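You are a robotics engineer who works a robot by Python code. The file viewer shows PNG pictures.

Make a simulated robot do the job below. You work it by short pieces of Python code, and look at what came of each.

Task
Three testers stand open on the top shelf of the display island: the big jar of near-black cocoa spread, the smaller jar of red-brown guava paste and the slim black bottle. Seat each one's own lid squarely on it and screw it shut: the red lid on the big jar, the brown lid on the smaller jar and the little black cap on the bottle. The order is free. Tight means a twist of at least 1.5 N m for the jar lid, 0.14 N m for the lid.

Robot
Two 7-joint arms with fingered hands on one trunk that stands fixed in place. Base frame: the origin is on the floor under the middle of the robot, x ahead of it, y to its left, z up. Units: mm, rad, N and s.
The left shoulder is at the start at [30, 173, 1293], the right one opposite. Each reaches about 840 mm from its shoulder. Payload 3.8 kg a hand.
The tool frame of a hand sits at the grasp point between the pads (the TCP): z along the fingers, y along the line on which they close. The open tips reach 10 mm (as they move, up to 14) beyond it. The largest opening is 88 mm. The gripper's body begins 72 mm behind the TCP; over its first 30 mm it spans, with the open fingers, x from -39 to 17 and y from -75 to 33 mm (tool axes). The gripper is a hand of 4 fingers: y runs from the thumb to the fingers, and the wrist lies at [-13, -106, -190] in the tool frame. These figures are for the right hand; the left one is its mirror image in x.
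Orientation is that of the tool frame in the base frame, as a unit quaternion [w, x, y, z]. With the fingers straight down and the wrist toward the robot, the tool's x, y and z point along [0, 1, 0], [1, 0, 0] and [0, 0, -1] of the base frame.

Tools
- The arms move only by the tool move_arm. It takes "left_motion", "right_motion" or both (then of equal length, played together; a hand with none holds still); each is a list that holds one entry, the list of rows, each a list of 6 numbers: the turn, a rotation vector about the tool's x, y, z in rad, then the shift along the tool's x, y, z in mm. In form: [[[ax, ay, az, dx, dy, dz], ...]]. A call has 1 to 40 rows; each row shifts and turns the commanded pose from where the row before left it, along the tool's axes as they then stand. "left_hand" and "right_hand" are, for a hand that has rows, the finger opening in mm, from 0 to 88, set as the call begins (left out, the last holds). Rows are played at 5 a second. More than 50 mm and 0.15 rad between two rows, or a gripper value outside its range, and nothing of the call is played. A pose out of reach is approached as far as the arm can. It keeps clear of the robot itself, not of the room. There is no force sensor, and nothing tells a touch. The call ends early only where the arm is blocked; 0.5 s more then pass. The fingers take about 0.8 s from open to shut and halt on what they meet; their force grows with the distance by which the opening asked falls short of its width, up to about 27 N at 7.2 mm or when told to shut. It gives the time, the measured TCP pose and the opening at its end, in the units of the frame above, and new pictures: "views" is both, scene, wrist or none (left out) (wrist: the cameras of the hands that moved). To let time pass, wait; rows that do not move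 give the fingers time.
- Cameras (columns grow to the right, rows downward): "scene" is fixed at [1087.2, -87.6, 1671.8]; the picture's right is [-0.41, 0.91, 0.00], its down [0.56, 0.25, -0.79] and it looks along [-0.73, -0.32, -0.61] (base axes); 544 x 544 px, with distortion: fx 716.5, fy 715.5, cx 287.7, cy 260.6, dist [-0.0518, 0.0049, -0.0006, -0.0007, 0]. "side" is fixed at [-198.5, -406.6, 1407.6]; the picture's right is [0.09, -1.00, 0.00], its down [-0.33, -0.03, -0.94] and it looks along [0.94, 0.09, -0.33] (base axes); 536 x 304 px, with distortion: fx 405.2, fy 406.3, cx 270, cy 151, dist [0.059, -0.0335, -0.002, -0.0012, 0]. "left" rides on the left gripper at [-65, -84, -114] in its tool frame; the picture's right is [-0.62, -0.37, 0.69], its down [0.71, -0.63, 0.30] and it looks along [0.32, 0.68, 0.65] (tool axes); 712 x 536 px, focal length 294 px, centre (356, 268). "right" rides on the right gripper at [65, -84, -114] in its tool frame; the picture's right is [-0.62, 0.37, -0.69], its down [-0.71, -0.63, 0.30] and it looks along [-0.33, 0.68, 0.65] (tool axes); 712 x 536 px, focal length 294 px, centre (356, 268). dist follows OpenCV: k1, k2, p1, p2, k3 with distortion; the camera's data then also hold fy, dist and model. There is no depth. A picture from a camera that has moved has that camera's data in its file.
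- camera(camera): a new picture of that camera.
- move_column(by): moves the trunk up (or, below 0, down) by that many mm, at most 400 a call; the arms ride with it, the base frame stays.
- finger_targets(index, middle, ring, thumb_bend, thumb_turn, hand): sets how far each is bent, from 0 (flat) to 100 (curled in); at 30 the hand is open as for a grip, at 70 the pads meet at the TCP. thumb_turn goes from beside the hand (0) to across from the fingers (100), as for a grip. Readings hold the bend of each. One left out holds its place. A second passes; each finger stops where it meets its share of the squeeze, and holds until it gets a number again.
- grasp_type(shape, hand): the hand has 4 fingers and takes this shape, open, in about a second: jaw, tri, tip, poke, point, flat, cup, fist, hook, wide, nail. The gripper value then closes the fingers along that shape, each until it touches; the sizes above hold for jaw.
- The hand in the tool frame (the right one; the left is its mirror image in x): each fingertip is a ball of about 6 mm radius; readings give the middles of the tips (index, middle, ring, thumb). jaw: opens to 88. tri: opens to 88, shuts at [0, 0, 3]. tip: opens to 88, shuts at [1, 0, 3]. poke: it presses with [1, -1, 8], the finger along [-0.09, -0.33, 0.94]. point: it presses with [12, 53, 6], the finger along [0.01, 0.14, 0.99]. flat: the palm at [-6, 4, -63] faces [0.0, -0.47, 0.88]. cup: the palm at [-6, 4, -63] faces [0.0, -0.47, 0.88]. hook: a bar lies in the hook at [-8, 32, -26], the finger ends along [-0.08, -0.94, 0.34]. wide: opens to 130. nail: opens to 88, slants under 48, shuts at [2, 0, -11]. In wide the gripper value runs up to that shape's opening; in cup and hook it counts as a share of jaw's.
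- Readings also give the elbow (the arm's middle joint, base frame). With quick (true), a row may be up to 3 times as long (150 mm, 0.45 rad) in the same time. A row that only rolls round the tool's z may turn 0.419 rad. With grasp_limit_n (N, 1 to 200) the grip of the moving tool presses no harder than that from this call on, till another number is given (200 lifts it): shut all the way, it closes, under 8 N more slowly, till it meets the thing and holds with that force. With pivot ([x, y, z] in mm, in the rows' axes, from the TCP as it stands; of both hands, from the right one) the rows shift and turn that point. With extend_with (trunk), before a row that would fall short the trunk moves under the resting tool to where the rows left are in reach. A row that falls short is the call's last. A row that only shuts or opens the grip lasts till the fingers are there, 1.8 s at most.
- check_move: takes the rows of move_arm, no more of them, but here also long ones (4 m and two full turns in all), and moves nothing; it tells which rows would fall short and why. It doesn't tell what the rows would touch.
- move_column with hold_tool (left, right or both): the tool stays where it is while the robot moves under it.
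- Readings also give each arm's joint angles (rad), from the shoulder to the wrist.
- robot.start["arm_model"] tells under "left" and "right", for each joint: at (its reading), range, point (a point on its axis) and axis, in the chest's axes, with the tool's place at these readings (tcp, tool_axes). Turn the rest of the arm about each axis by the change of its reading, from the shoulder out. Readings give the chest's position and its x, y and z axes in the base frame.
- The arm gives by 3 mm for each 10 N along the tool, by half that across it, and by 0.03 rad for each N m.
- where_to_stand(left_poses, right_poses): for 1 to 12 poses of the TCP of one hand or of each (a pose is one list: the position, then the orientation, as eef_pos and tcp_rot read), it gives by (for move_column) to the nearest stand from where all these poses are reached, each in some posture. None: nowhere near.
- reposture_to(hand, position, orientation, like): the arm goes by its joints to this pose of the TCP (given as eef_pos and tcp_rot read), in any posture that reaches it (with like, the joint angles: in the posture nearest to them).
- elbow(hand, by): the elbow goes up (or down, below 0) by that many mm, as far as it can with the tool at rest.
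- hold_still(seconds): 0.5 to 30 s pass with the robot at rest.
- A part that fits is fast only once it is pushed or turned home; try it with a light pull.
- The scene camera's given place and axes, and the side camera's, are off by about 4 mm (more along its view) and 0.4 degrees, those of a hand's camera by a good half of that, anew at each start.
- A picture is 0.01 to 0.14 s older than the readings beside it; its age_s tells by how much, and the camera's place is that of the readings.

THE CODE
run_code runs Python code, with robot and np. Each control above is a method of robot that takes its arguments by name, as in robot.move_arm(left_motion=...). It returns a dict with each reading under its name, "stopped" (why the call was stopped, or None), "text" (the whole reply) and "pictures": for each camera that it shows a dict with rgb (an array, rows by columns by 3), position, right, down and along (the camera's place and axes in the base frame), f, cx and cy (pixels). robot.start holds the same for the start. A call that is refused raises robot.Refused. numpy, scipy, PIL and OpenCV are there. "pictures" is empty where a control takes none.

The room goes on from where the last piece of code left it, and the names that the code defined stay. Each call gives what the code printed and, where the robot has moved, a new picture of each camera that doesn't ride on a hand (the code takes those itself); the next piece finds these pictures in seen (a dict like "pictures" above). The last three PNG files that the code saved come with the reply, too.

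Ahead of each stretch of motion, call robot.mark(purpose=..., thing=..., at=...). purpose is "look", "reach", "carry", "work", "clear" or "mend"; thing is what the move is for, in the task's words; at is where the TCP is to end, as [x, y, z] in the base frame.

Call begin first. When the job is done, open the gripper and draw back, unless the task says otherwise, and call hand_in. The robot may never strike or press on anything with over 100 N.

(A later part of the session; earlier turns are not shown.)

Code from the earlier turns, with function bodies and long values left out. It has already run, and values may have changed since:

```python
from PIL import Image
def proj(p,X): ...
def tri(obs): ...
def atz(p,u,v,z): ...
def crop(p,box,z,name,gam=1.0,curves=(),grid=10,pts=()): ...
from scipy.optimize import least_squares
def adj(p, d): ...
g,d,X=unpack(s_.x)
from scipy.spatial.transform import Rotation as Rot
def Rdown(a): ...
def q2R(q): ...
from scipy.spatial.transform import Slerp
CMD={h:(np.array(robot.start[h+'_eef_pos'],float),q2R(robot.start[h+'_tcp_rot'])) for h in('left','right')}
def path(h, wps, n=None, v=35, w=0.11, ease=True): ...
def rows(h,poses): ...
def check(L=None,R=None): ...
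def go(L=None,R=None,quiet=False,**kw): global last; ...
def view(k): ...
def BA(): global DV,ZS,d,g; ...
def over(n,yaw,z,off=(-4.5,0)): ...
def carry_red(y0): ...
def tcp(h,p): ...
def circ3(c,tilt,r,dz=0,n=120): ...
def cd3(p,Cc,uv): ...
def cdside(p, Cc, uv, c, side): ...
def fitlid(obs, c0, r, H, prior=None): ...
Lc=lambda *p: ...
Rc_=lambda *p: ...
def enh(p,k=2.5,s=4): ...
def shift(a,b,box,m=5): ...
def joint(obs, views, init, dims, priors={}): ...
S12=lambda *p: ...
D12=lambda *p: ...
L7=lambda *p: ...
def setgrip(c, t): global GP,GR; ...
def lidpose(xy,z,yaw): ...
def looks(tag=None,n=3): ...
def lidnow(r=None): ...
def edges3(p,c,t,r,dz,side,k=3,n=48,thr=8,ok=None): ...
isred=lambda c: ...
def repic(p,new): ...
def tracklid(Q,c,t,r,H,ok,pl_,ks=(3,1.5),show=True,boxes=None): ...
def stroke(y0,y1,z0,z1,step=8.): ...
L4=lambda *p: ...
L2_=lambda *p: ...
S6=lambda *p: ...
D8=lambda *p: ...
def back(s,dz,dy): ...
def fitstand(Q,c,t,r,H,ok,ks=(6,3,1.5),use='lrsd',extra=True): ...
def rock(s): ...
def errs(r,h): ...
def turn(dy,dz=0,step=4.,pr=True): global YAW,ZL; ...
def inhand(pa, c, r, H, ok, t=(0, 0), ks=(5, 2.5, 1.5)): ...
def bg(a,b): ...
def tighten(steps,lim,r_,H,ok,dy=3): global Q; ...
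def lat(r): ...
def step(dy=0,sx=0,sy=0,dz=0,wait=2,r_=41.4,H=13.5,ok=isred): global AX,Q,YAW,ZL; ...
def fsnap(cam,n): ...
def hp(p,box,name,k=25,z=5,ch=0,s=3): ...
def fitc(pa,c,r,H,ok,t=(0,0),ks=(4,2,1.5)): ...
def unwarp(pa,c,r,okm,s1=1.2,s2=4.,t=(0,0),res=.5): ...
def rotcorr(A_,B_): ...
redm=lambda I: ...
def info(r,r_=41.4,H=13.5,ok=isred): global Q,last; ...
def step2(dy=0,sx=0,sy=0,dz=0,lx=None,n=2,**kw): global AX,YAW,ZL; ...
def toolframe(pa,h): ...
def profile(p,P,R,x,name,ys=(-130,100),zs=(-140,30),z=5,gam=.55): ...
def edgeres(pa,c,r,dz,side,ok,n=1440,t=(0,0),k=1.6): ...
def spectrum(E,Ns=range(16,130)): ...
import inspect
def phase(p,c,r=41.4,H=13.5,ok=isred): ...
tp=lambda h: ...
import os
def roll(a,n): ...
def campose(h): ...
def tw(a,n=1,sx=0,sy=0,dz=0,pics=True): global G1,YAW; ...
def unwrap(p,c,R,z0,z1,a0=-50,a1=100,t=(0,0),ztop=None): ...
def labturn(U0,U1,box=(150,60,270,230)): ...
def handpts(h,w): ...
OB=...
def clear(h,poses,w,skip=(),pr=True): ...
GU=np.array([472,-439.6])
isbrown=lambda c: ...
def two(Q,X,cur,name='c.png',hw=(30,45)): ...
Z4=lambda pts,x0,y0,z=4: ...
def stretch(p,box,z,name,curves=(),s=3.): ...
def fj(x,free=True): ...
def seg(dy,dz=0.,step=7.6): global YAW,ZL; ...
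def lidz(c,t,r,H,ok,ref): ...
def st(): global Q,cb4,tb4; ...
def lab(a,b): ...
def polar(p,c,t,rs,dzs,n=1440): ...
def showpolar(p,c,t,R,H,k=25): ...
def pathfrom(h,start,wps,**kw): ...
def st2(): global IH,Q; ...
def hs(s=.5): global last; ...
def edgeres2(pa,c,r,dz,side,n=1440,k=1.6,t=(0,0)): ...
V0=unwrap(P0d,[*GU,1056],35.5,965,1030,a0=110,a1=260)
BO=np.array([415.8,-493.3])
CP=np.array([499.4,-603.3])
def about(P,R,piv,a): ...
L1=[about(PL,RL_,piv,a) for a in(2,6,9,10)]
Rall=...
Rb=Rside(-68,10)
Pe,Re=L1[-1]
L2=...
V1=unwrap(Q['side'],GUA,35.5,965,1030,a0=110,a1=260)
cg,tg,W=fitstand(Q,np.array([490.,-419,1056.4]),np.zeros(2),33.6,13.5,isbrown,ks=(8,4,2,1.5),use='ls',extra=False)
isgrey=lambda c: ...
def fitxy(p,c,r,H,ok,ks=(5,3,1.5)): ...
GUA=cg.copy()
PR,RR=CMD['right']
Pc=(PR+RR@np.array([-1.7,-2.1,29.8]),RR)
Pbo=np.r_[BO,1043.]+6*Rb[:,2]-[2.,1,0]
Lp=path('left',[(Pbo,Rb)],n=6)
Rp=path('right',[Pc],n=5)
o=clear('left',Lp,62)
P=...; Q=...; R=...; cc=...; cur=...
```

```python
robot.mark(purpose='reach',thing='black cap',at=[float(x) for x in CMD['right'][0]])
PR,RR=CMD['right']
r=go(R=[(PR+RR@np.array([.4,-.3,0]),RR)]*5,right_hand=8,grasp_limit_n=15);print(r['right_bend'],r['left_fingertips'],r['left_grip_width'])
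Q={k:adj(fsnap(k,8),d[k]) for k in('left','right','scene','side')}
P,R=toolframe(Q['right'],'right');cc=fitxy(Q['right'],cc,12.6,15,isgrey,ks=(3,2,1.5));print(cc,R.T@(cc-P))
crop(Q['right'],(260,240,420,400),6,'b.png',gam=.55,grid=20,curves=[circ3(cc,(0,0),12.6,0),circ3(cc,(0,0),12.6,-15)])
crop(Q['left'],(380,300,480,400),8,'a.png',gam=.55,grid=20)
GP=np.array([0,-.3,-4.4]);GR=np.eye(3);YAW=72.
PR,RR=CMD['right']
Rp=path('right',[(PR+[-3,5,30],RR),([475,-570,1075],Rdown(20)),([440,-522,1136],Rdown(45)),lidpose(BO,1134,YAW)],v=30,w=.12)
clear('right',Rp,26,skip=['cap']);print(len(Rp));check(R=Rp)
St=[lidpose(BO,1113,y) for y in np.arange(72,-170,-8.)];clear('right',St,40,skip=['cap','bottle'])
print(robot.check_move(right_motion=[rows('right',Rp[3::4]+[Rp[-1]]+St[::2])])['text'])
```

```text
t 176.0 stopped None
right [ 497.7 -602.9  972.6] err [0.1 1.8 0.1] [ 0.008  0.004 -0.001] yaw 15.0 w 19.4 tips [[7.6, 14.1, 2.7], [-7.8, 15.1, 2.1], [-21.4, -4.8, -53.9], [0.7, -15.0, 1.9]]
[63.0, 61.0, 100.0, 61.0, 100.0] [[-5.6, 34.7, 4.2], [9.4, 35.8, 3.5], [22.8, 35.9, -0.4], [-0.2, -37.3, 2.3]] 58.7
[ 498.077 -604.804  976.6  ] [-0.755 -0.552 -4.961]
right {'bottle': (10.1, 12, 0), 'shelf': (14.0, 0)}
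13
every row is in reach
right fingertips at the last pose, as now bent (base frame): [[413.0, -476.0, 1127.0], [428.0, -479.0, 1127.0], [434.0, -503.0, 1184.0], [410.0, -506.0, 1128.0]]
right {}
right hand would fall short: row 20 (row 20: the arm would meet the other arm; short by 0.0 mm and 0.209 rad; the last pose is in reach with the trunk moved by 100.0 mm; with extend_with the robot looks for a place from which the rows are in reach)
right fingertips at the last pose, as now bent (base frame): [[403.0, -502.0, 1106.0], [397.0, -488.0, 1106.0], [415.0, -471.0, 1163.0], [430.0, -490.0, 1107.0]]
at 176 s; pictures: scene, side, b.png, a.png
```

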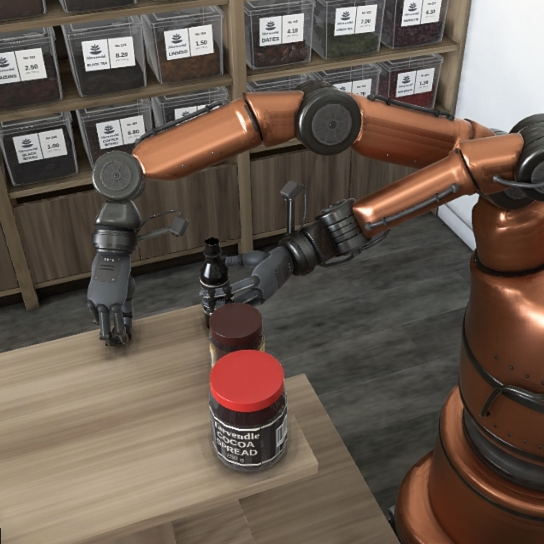

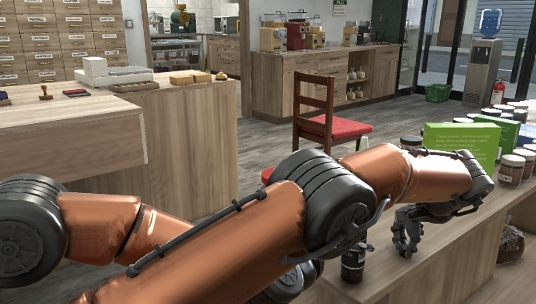

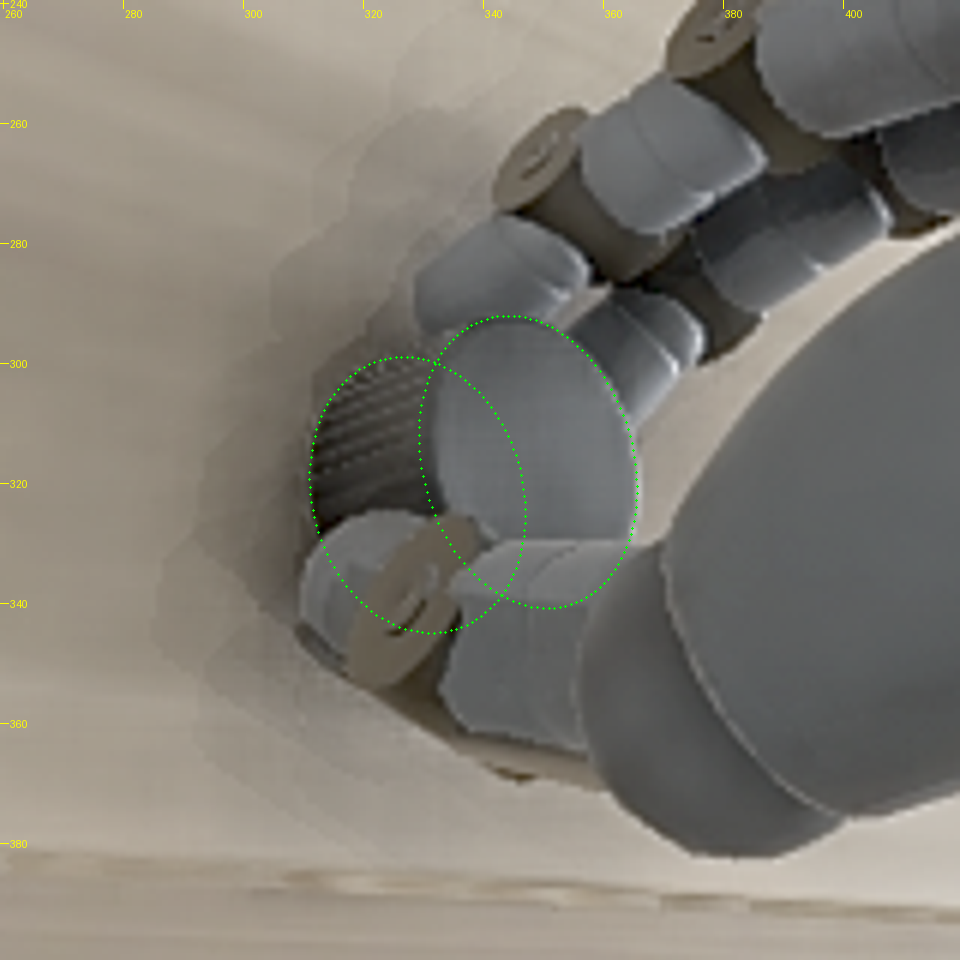

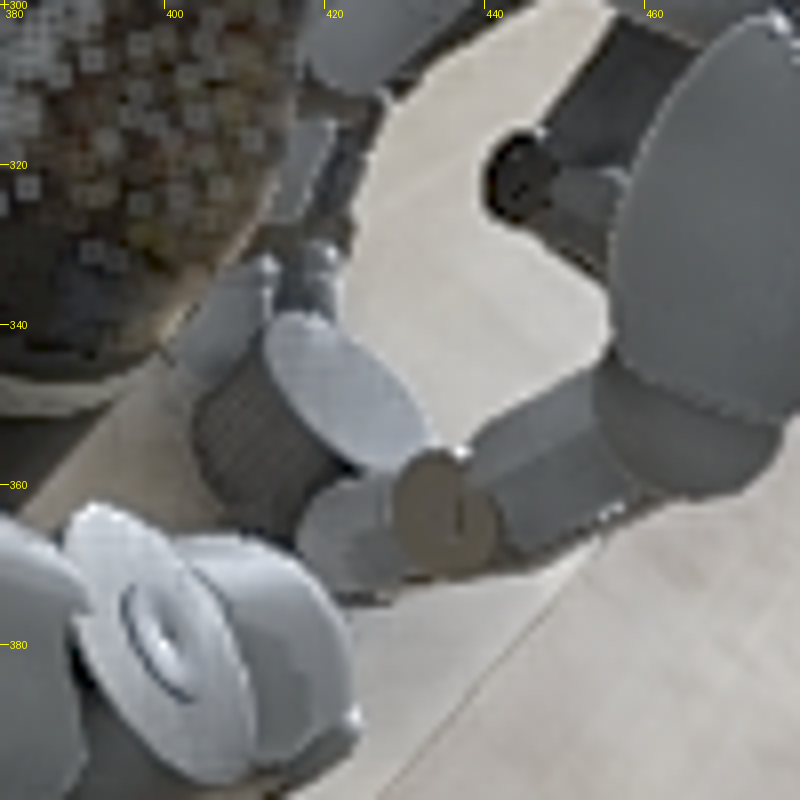

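```python
PL,RL_=CMD['left'];Pl2=(PL+RL_@np.array([0,-1.6,0]),RL_)
robot.mark(purpose='carry',thing='black cap',at=[float(x) for x in Rp[-1][0]])
r=go([Pl2],Rp,left_hand=12);print(r['left_bend'],r['right_bend'],campose('left'),campose('right'))
Q={k:adj(fsnap(k,16),d[k]) for k in('left','right','scene','side')}
ck=np.r_[BO,1134.]
cur=[circ3([*BO,1109.5],(0,0),9.7,0),circ3([*BO,1092],(0,0),12.5,0),circ3(ck,(0,0),12.4,0),circ3(ck,(0,0),12.4,-15)]
crop(Q['right'],(240,260,400,400),7,'b.png',gam=.55,grid=20,curves=cur)
crop(Q['left'],(380,130,530,290),7,'a.png',gam=.55,grid=20,curves=cur)
two(Q,np.r_[BO,1110],cur,hw=(24,36))
```

```text
t 179.1 stopped None
left [ 417.5 -500.6 1042.4] err [ 3.  -0.2  0.4] [-0.003 -0.     0.002] yaw 22.1 w 17.2 tips [[-5.0, 11.3, 1.3], [9.0, 7.9, 1.0], [23.0, 14.8, 0.2], [0.5, -8.4, -1.4]]
right [ 415.1 -492.2 1129.6] err [-0.8  0.8  0. ] [0.003 0.004 0.003] yaw 72.2 w 19.9 tips [[8.1, 12.8, 3.4], [-6.5, 16.0, 2.8], [-20.8, -4.2, -54.7], [0.0, -15.0, 2.4]]
[69.0, 70.0, 62.0, 62.0, 100.0] [64.0, 61.0, 100.0, 60.0, 100.0] (array([3.3, 0.3, 0.2]), array([-0.003, -0.001,  0.   ])) (array([ 0.2,  1.9, -0.3]), array([0.001, 0.001, 0.001]))
at 179 s; pictures: scene, side, b.png, a.png, c.png
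```

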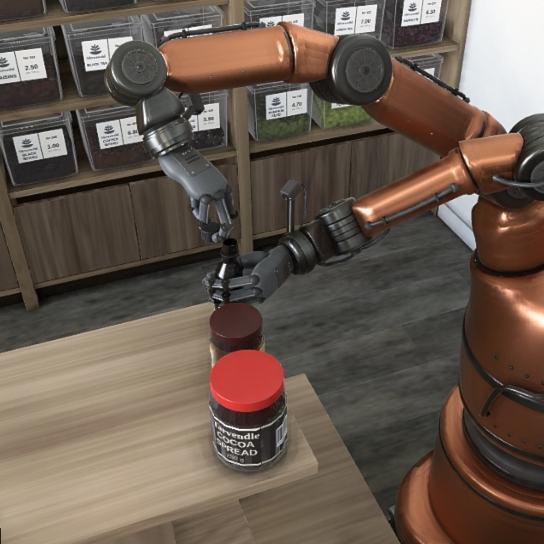

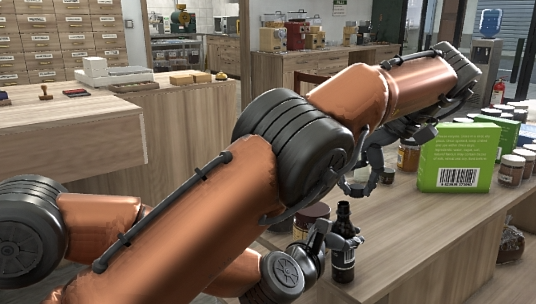

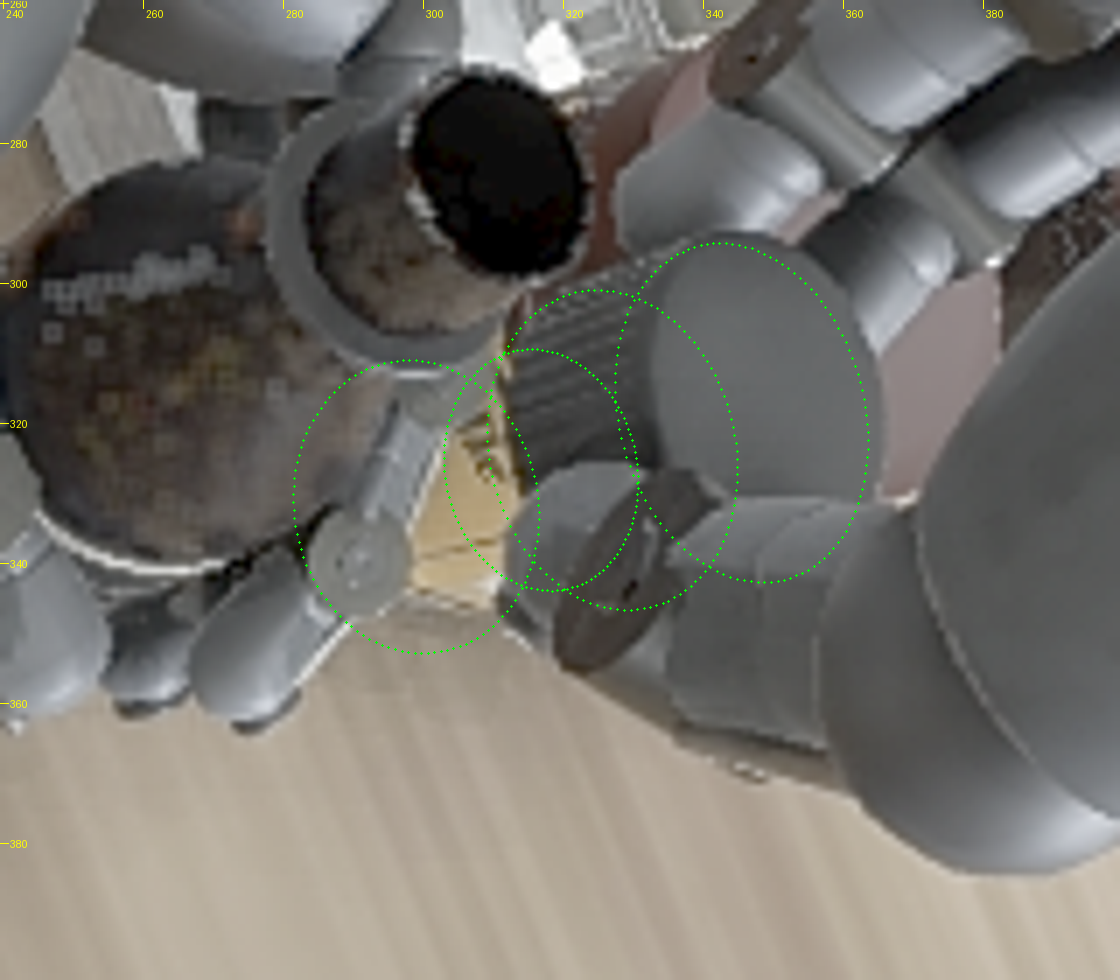

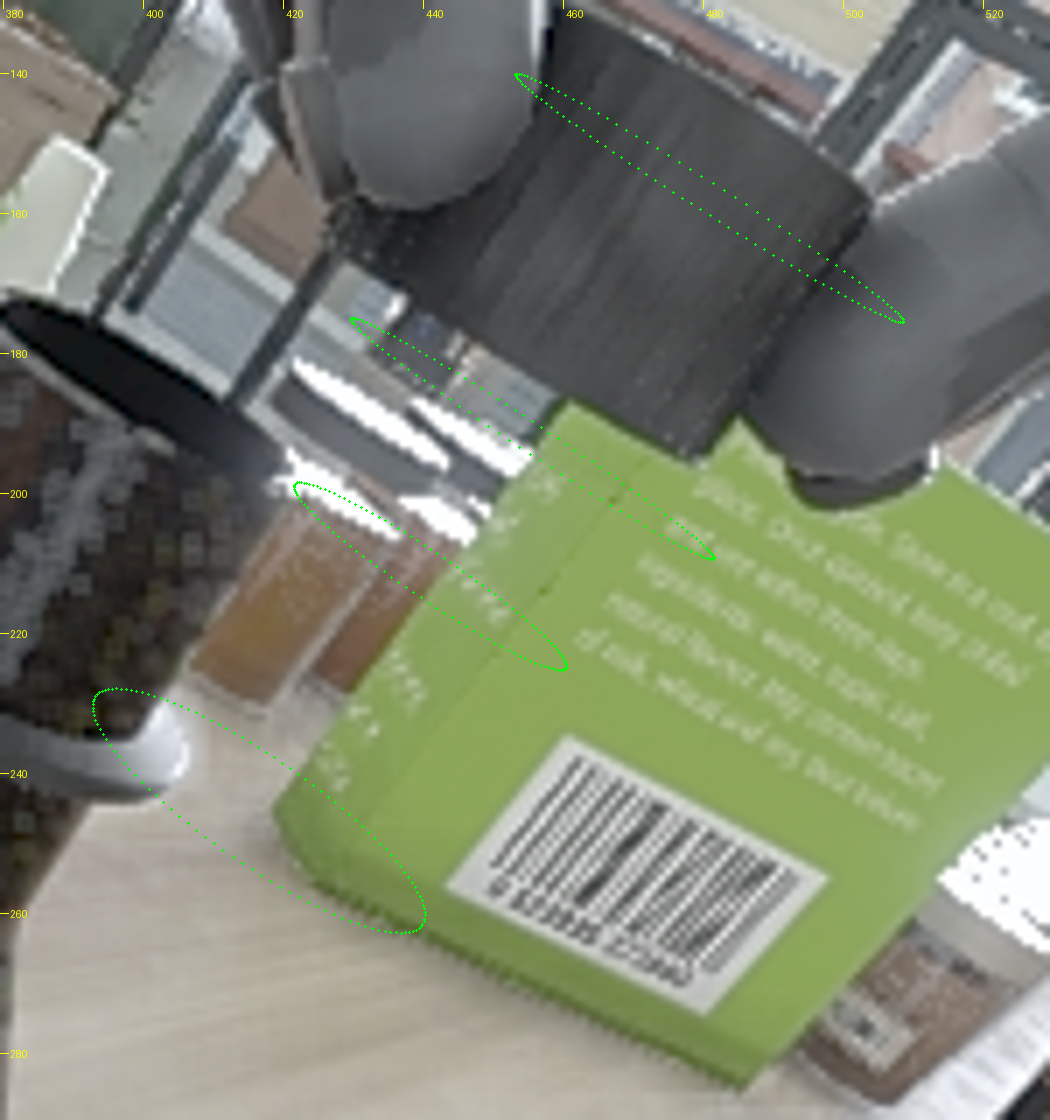

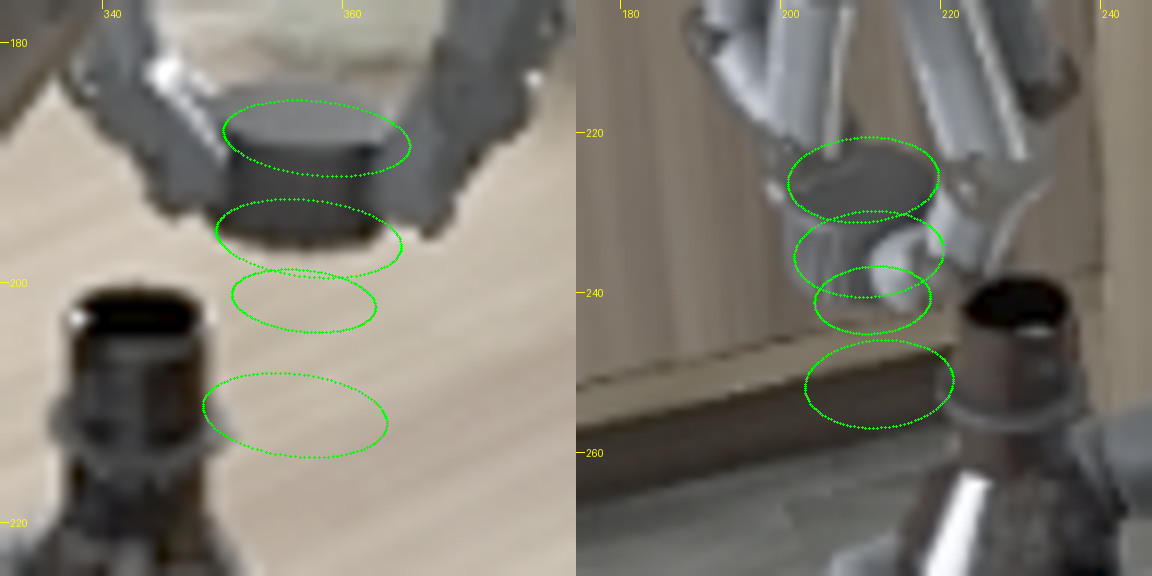

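```python
def inv(box,z,pts):return np.array([[box[0]+x/z-.5,box[1]+y/z-.5] for x,y in pts])
us,vs=proj(Q['side'],np.r_[BO,1110])[0].astype(int);uc,vc=proj(Q['scene'],np.r_[BO,1110])[0].astype(int)
X=tri([(Q['side'],*inv((us-24,vs-24),12,[(138,314)])[0]),(Q['scene'],*inv((uc-36,vc-36),8,[(1018-576,303)])[0]),(Q['right'],*inv((240,260),7,[(500,175)])[0])]) if True else None
print(X)
Xb=np.array(X[0] if isinstance(X,tuple) else X)
cur=[circ3(Xb,(0,0),9.7,0),circ3(Xb,(0,0),12.5,-17),circ3(Xb,(0,0),20.3,-59),circ3(Xb,(0,0),20.3,-147)]
crop(Q['left'],(210,140,450,460),4,'a.png',gam=.5,grid=20,curves=cur)
crop(Q['right'],(180,240,350,400),6,'b.png',gam=.55,grid=20,curves=cur)
a=crop(Q['side'],(315,190,375,295),10,'t.png',gam=.5,grid=20,curves=cur);b=crop(Q['scene'],(195,228,270,333),10,'t.png',gam=.5,grid=20,curves=cur);os.remove('t.png')
im=Image.new('RGB',(a.width+b.width,a.height));im.paste(a,(0,0));im.paste(b,(a.width,0));im.save('c.png')
```

```text
(array([ 406. , -470.6, 1109.6]), [[0.4, 0.9], [0.3, -0.3], [2.6, -0.2]])
at 179 s; pictures: a.png, b.png, c.png
```

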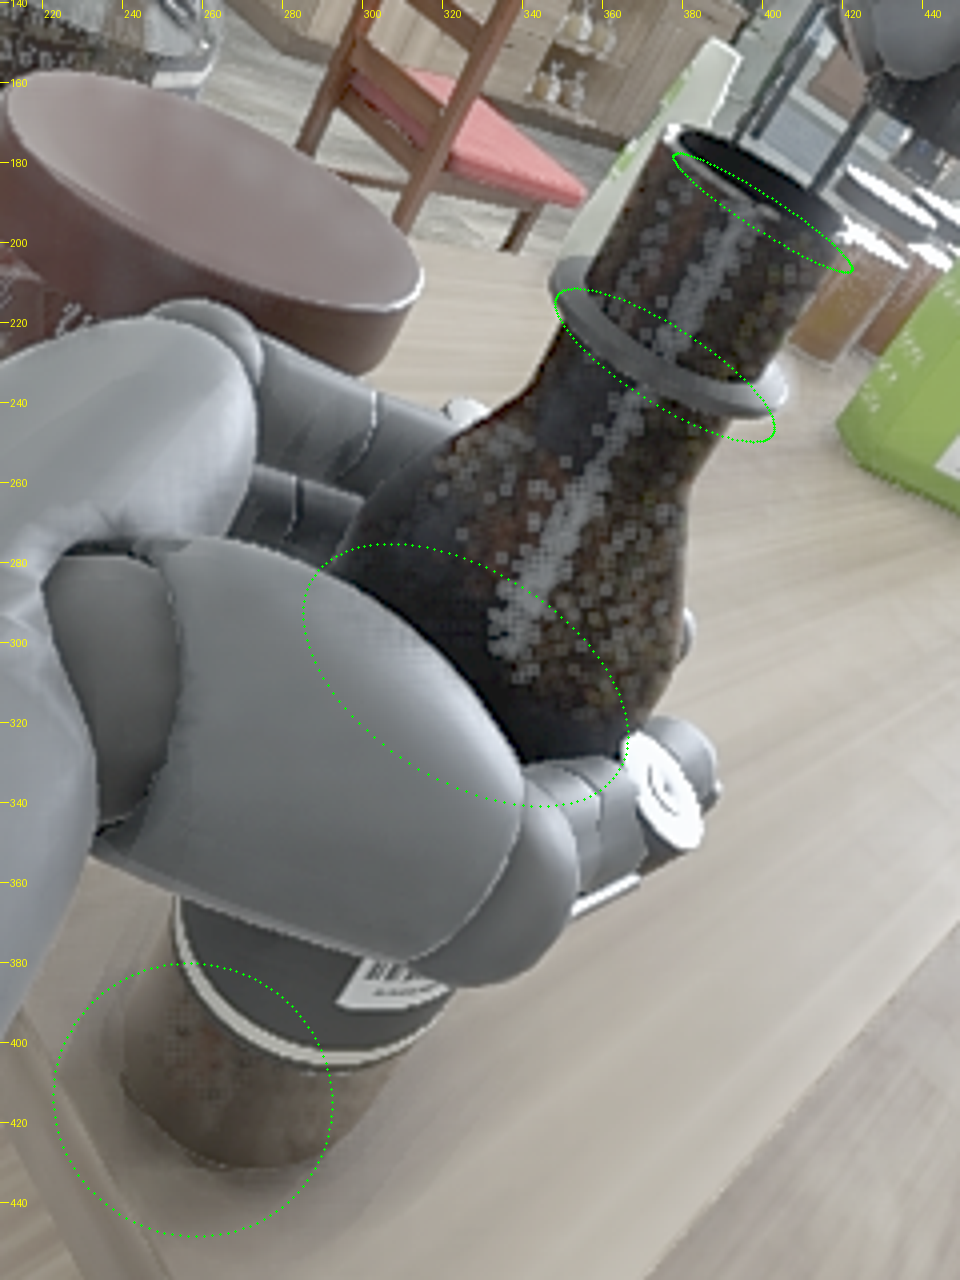

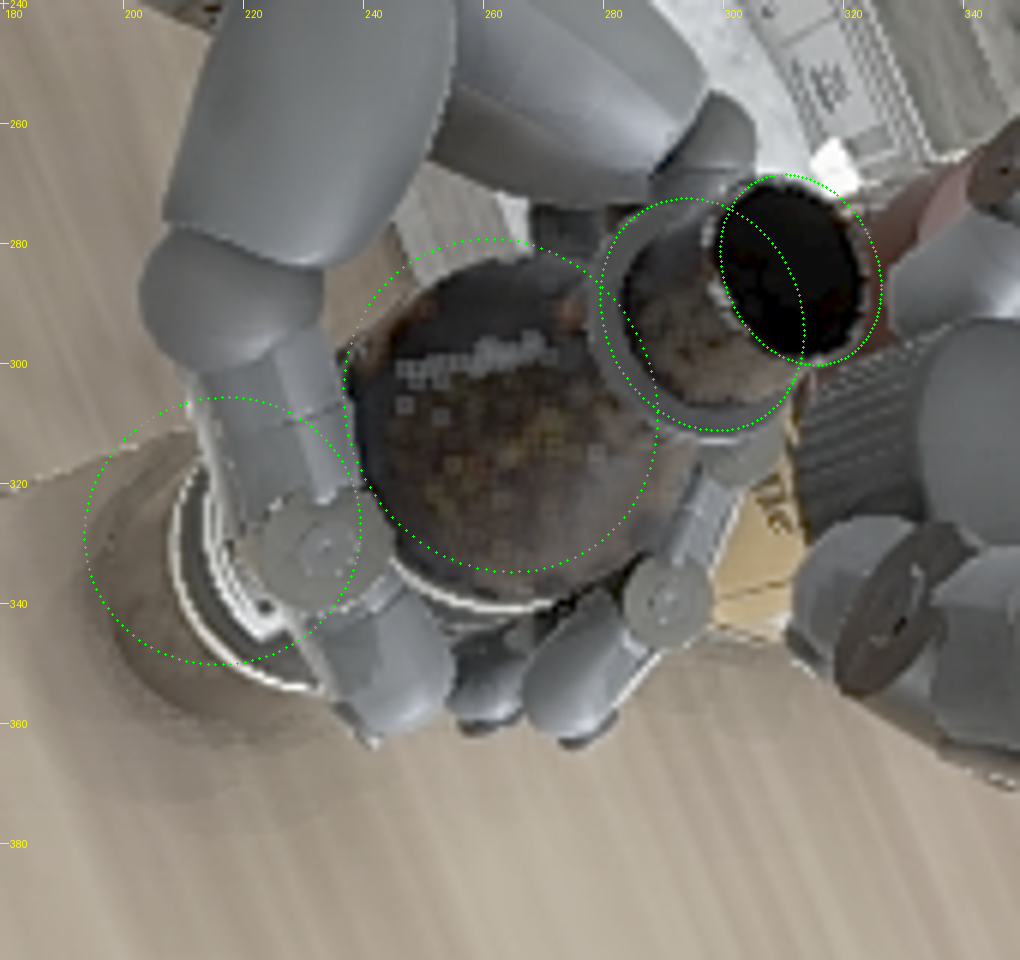

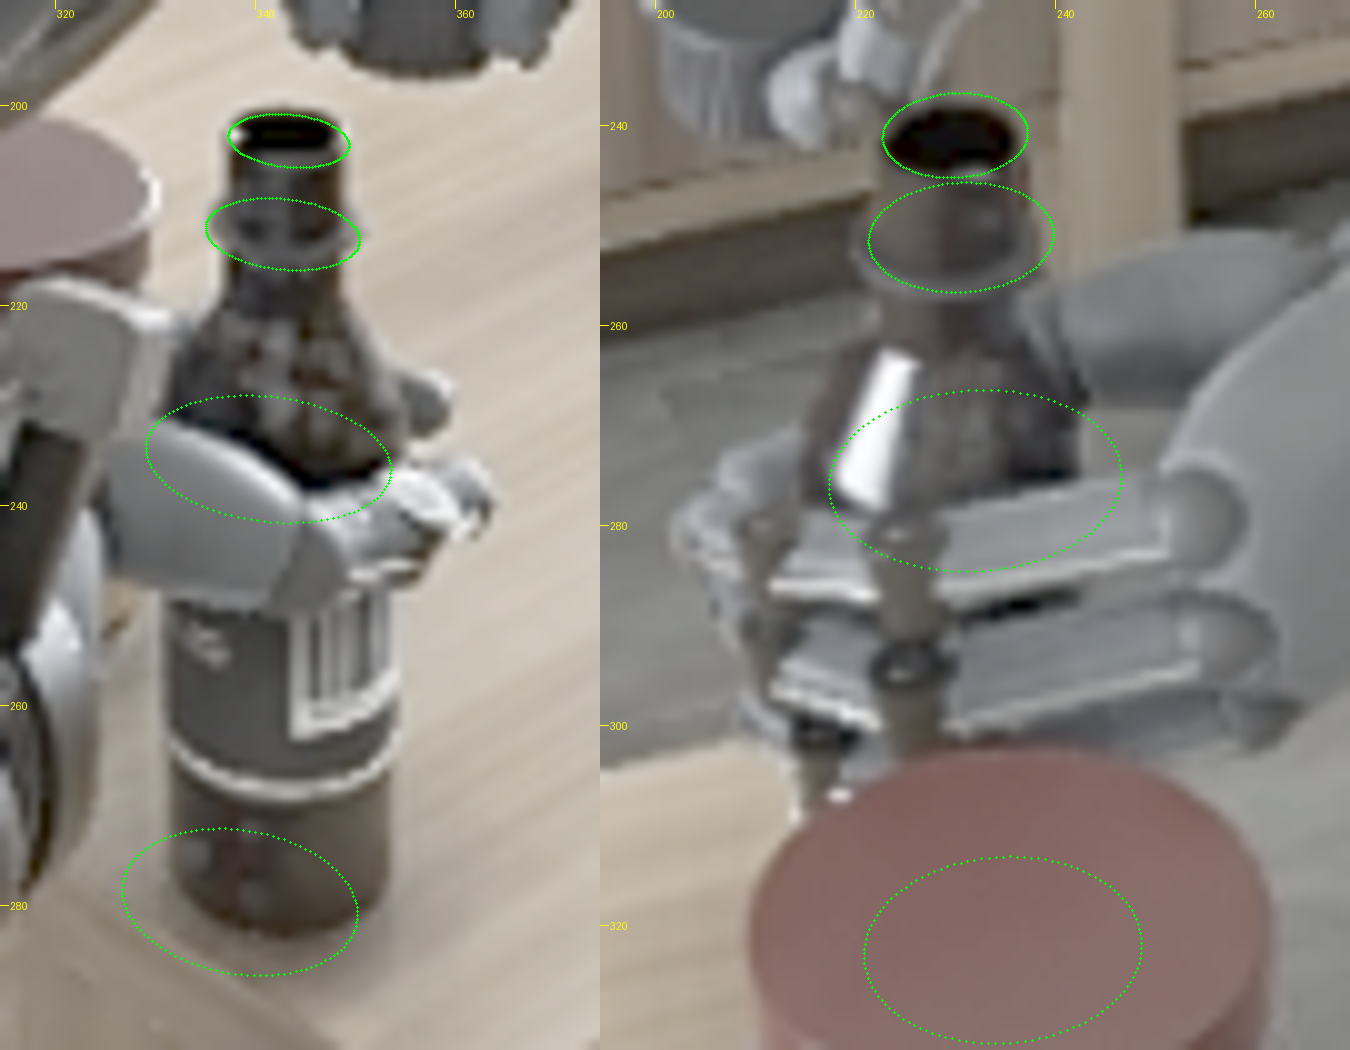

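```python
l=lambda pts:inv((210,140),4,pts);rr=lambda pts:inv((180,240),6,pts);sd_=lambda pts:inv((315,190),10,pts);sc_=lambda pts:inv((195,228),10,[(x-600,y) for x,y in pts])
OBS=[('left','rim',None,l([(672,128),(848,222),(720,131),(780,162),(820,194),(700,168),(740,197),(770,215)]),1.2),
('left','col',None,l([(550,278),(787,392),(580,320),(640,372),(700,405),(750,417)]),1.2),
('left','band','near',l([(178,905),(190,960),(225,1010),(280,1048),(340,1059),(400,1045),(440,1010)]),.7),
('left','base','near',l([(122,1075),(150,1125),(200,1160),(260,1168),(310,1158),(350,1115)]),1.5),
('right','in',None,rr([(722,230),(750,190),(790,183),(835,215),(862,280),(855,330),(815,355),(770,340),(730,290)]),.7),
('right','col',None,rr([(590,320),(600,255),(640,212),(610,385),(660,428),(720,440),(770,420)]),.8),
('right','band','near',rr([(200,465),(178,510),(178,570),(205,630),(255,672),(315,688)]),.6),
('right','base','near',rr([(95,570),(110,640),(160,705),(225,742),(280,748)]),1.5),
('side','band','near',sd_([(172,740),(210,775),(280,795),(345,780),(390,745)]),.4),
('side','base','near',sd_([(175,890),(220,925),(290,938),(355,922),(385,885)]),.6),
('side','in',None,sd_([(240,130),(335,137),(285,113),(288,152)]),.5),
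('scene','in',None,sc_([(886,143),(1013,140),(948,108),(948,178)]),.5),
('scene','col',None,sc_([(852,245),(880,285),(950,300),(1020,280)]),.7)]
sv=np.array([1.3,1.3,1.3,.003,.003,.003])
def fb(x):
    c_=x[:3];t_=x[3:5]/100;D={'rim':(x[5],0),'in':(x[6],0),'col':(x[7],x[8]),'band':(x[9],x[10]),'base':(x[11],x[12])}
    V_={'left':adj(Q['left'],x[13:19]*sv),'right':adj(Q['right'],x[19:25]*sv),'side':Q['side'],'scene':Q['scene']}
    r=[cdside(V_[k],circ3(c_,t_,*D[n]),uv,None,s_)/sg for k,n,s_,uv,sg in OBS]
    r+=[x[13:25],[(x[5]-9.7)/.3,(x[7]-12.5)/.3,(x[12]+147)/1.5,(x[9]-20)/.7]]
    return np.concatenate(r)
x0=np.r_[Xb,-6,-3,9.7,8.3,12.5,-17,20.2,-120,19.5,-147,np.zeros(12)]
s=least_squares(fb,x0,loss='soft_l1');xb=s.x;print(xb.round(1),np.degrees(xb[3:5]/100),np.abs(s.fun).mean())
print(np.sqrt(np.diag(np.linalg.inv(s.jac.T@s.jac)))[:13].round(2))
cB=xb[:3];tB=xb[3:5]/100;RB=Rot.from_rotvec([*tB,0]).as_matrix();base=cB+RB@[0,0,xb[12]];print('base',base,'lowest',circ3(cB,tB,xb[11],xb[12])[:,2].min())
Wl=adj(Q['left'],xb[13:19]*sv);Wr=adj(Q['right'],xb[19:25]*sv)
cur=[circ3(cB,tB,xb[5],0),circ3(cB,tB,xb[7],xb[8]),circ3(cB,tB,xb[9],xb[10]),circ3(cB,tB,xb[11],xb[12])]
crop(Wl,(210,140,450,460),3,'a.png',gam=.5,grid=20,curves=cur)
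crop(Wr,(180,240,350,400),5,'b.png',gam=.55,grid=20,curves=cur)
```

```text
[ 408.3 -470.3 1110.5   -4.7   -5.1    9.8    8.6   12.9  -17.2   20.2 -116.2   20.2 -146.7    0.     0.5    1.4   -0.3    0.    -0.2    2.1    0.6    1.1
   -0.1    1.    -0.1] [-2.706 -2.943] 0.5114265162129993
[0.55 0.36 0.49 0.33 0.53 0.26 0.19 0.23 0.33 0.31 0.9  0.73 1.08]
base [ 415.846 -477.19   964.113] lowest 962.7065937603229
at 179 s; pictures: a.png, b.png
```

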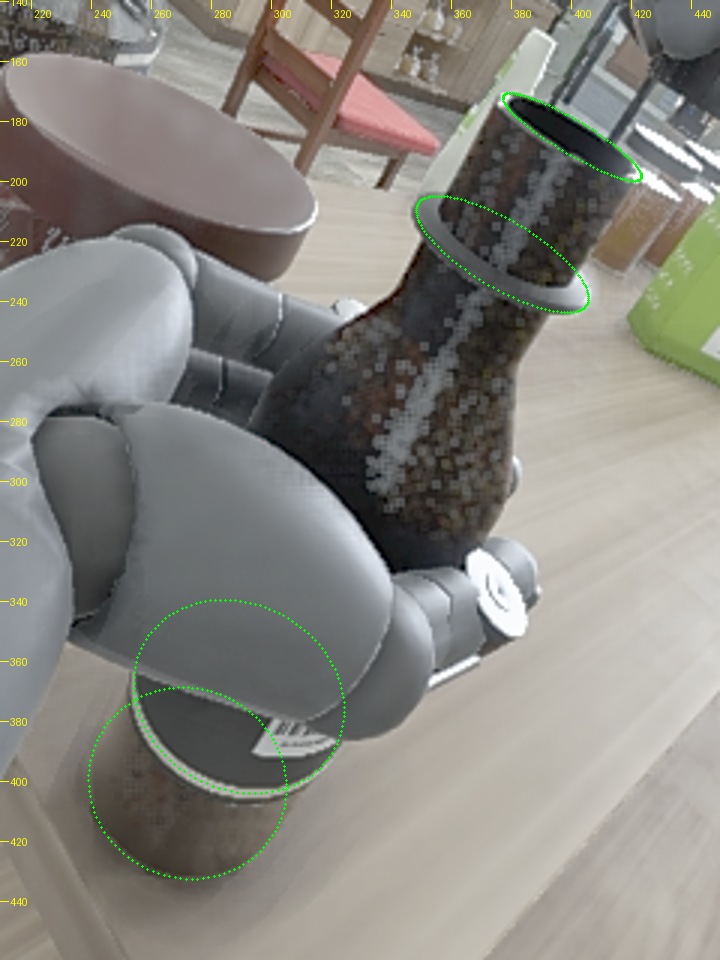

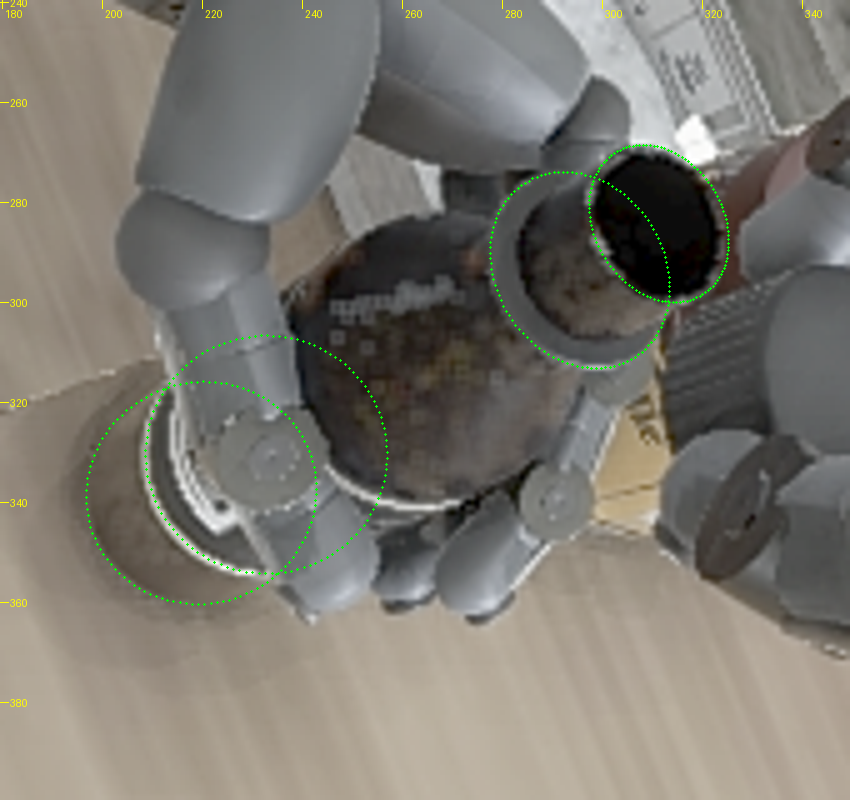

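```python
BO2=np.array([417.5,-490.5]);PL,RL_=CMD['left']
M=RB.T;off=np.array([3.,0,.4])   # measured minus commanded
tgt=np.r_[BO2,base[2]-1.5]
Pn=tgt+M@(PL+off-base)-off;Rn=M@RL_
Lp=path('left',[((PL+Pn)/2+[0,0,1.5],Slerp([0,1],Rot.from_matrix([RL_,Rn]))(.5).as_matrix()),(Pn,Rn)],n=6)
print(Pn-PL);check(L=Lp);clear('left',Lp,20,skip=['bottle'])
tx=robot.check_move(left_motion=[rows('left',Lp)])['text']
if tx.startswith('every row'):
    robot.mark(purpose='mend',thing='bottle',at=[float(x) for x in Pn])
    r=go(L=Lp);print(r['left_bend'],campose('left'))
    Qo=Q;Q={k:adj(fsnap(k,16),d[k]) for k in('left','right','scene','side')}
    cB2=np.r_[BO2,1109.4];cur=[circ3(cB2,(0,0),xb[5],0),circ3(cB2,(0,0),xb[7],xb[8]),circ3(cB2,(0,0),xb[9],xb[10]),circ3(cB2,(0,0),xb[11],xb[12])]
    crop(adj(Q['left'],xb[13:19]*sv),(210,100,480,460),3,'a.png',gam=.5,grid=20,curves=cur)
    crop(adj(Q['right'],xb[19:25]*sv),(190,260,380,410),6,'b.png',gam=.55,grid=20,curves=cur)
    a=crop(Q['side'],(325,175,385,295),9,'t.png',gam=.5,grid=20,curves=cur);b=crop(Q['scene'],(180,213,255,333),9,'t.png',gam=.5,grid=20,curves=cur);os.remove('t.png')
    im=Image.new('RGB',(a.width+b.width,a.height));im.paste(a,(0,0));im.paste(b,(a.width,0));im.save('c.png')
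```

```text
[  5.639 -16.974  -2.871]
every row is in reach
left fingertips at the last pose, as now bent (base frame): [[432.0, -516.0, 1045.0], [428.0, -514.0, 1031.0], [433.0, -507.0, 1017.0], [414.0, -519.0, 1039.0]]
left {'guava': (34.9, 5, 9)}
t 180.8 stopped None
left [ 422.8 -517.3 1040.8] err [2.6 0.1 1.7] [ 0.002 -0.001  0.001] yaw 22.1 w 16.2 tips [[-5.1, 10.3, 2.2], [8.6, 7.8, 0.7], [23.0, 14.8, 0.2], [0.9, -8.9, 0.1]]
[66.0, 70.0, 63.0, 62.0, 100.0] (array([3.1, 1.1, 0.2]), array([-0.001, -0.   ,  0.004]))
at 181 s; pictures: scene, side, a.png, b.png, c.png
```

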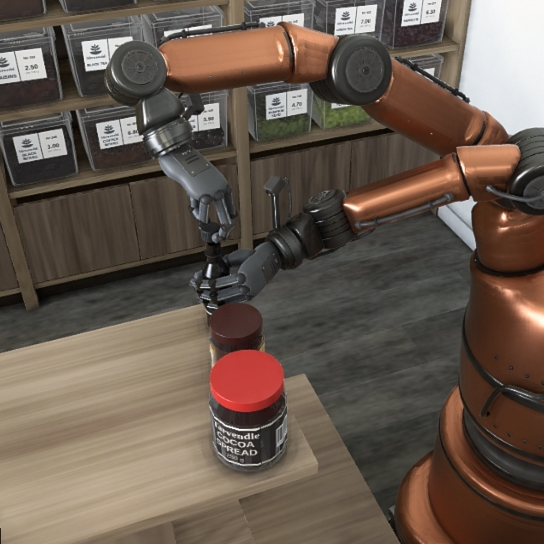

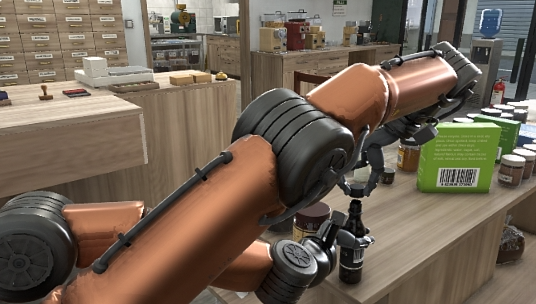

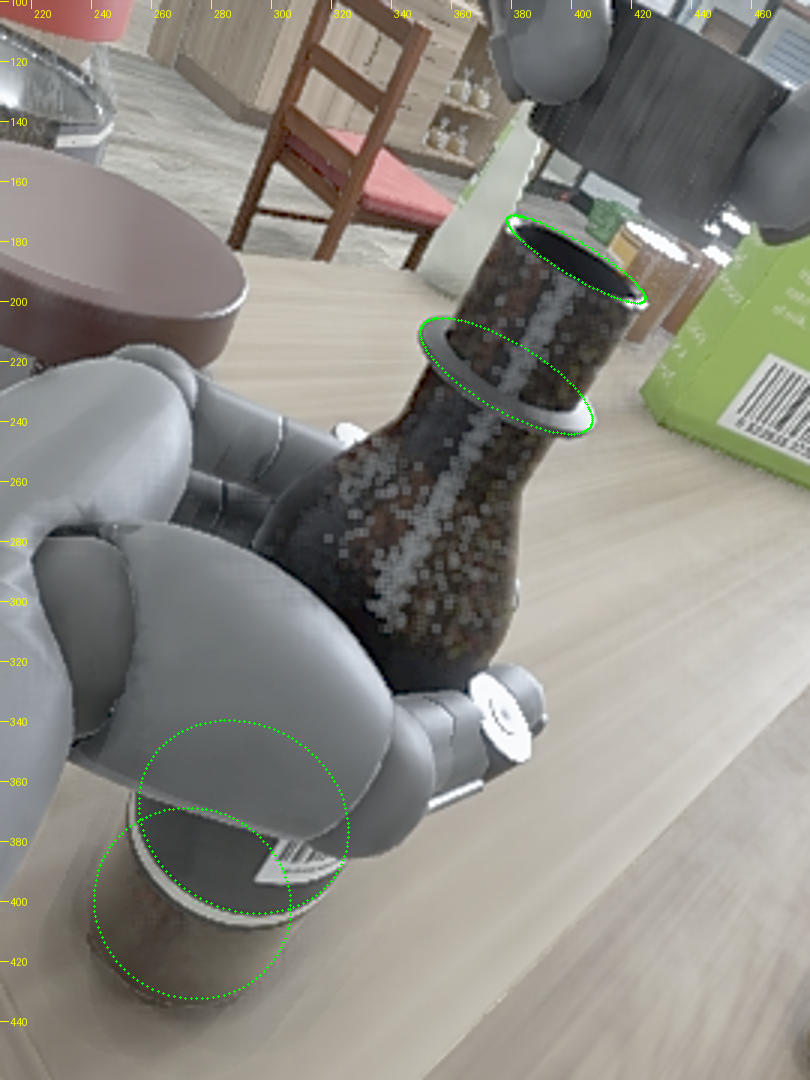

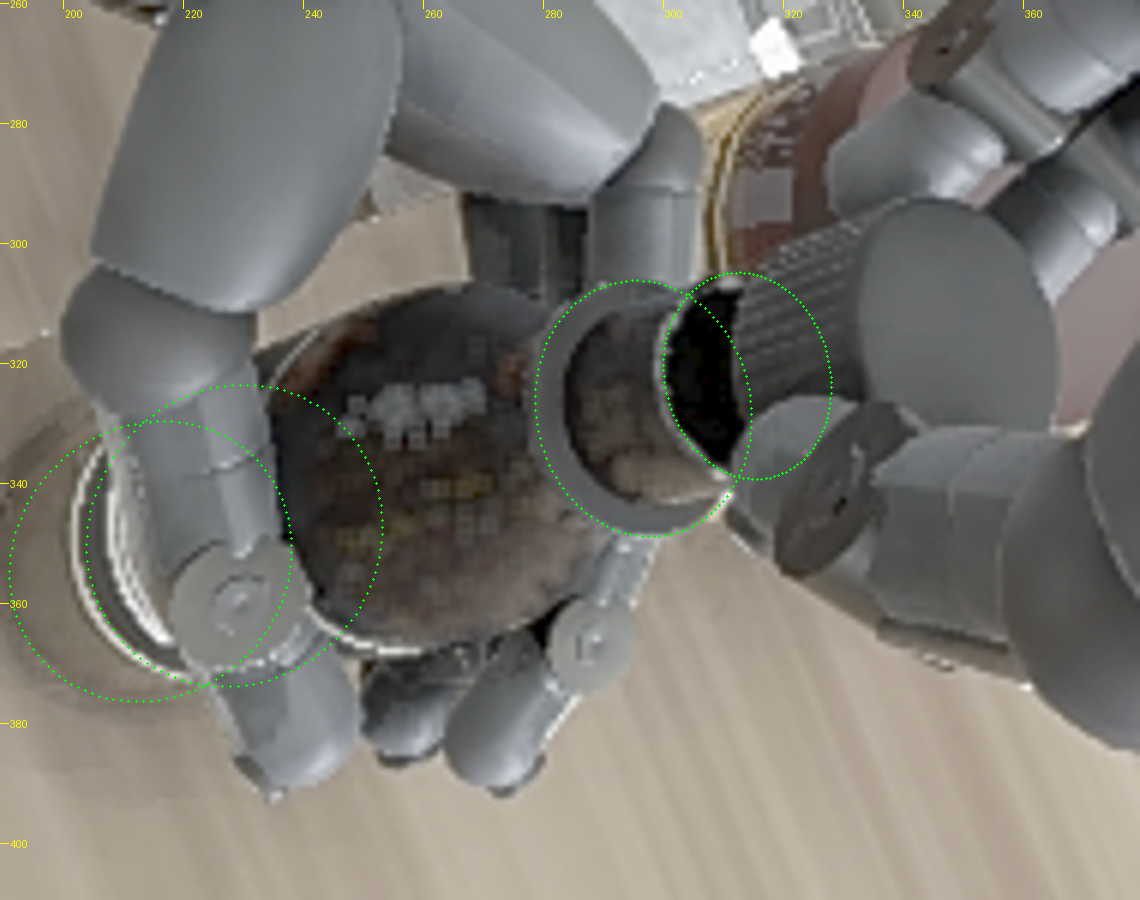

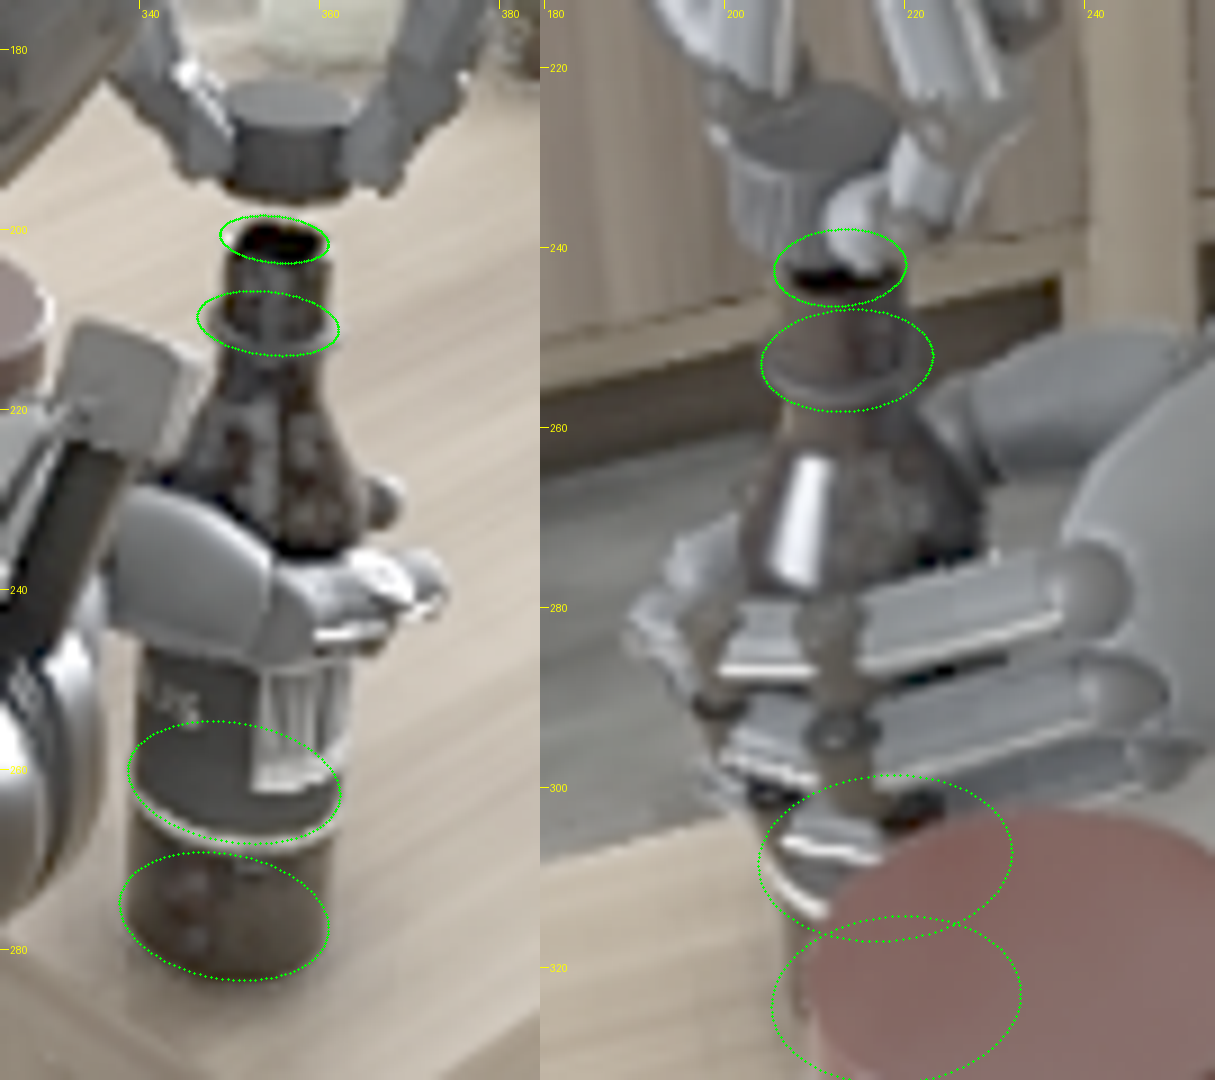

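```python
crop(Q['left'],(360,85,490,250),7,'a.png',gam=.45,grid=20)
crop(Q['right'],(270,280,380,360),10,'b.png',gam=.5,grid=20)
a=crop(Q['side'],(338,176,376,220),20,'t.png',gam=.6,grid=20);b=crop(Q['scene'],(192,216,230,260),20,'t.png',gam=.5,grid=20);os.remove('t.png')
im=Image.new('RGB',(a.width+b.width,a.height));im.paste(a,(0,0));im.paste(b,(a.width,0));im.save('c.png')
```

```text
at 181 s; pictures: a.png, b.png, c.png
```

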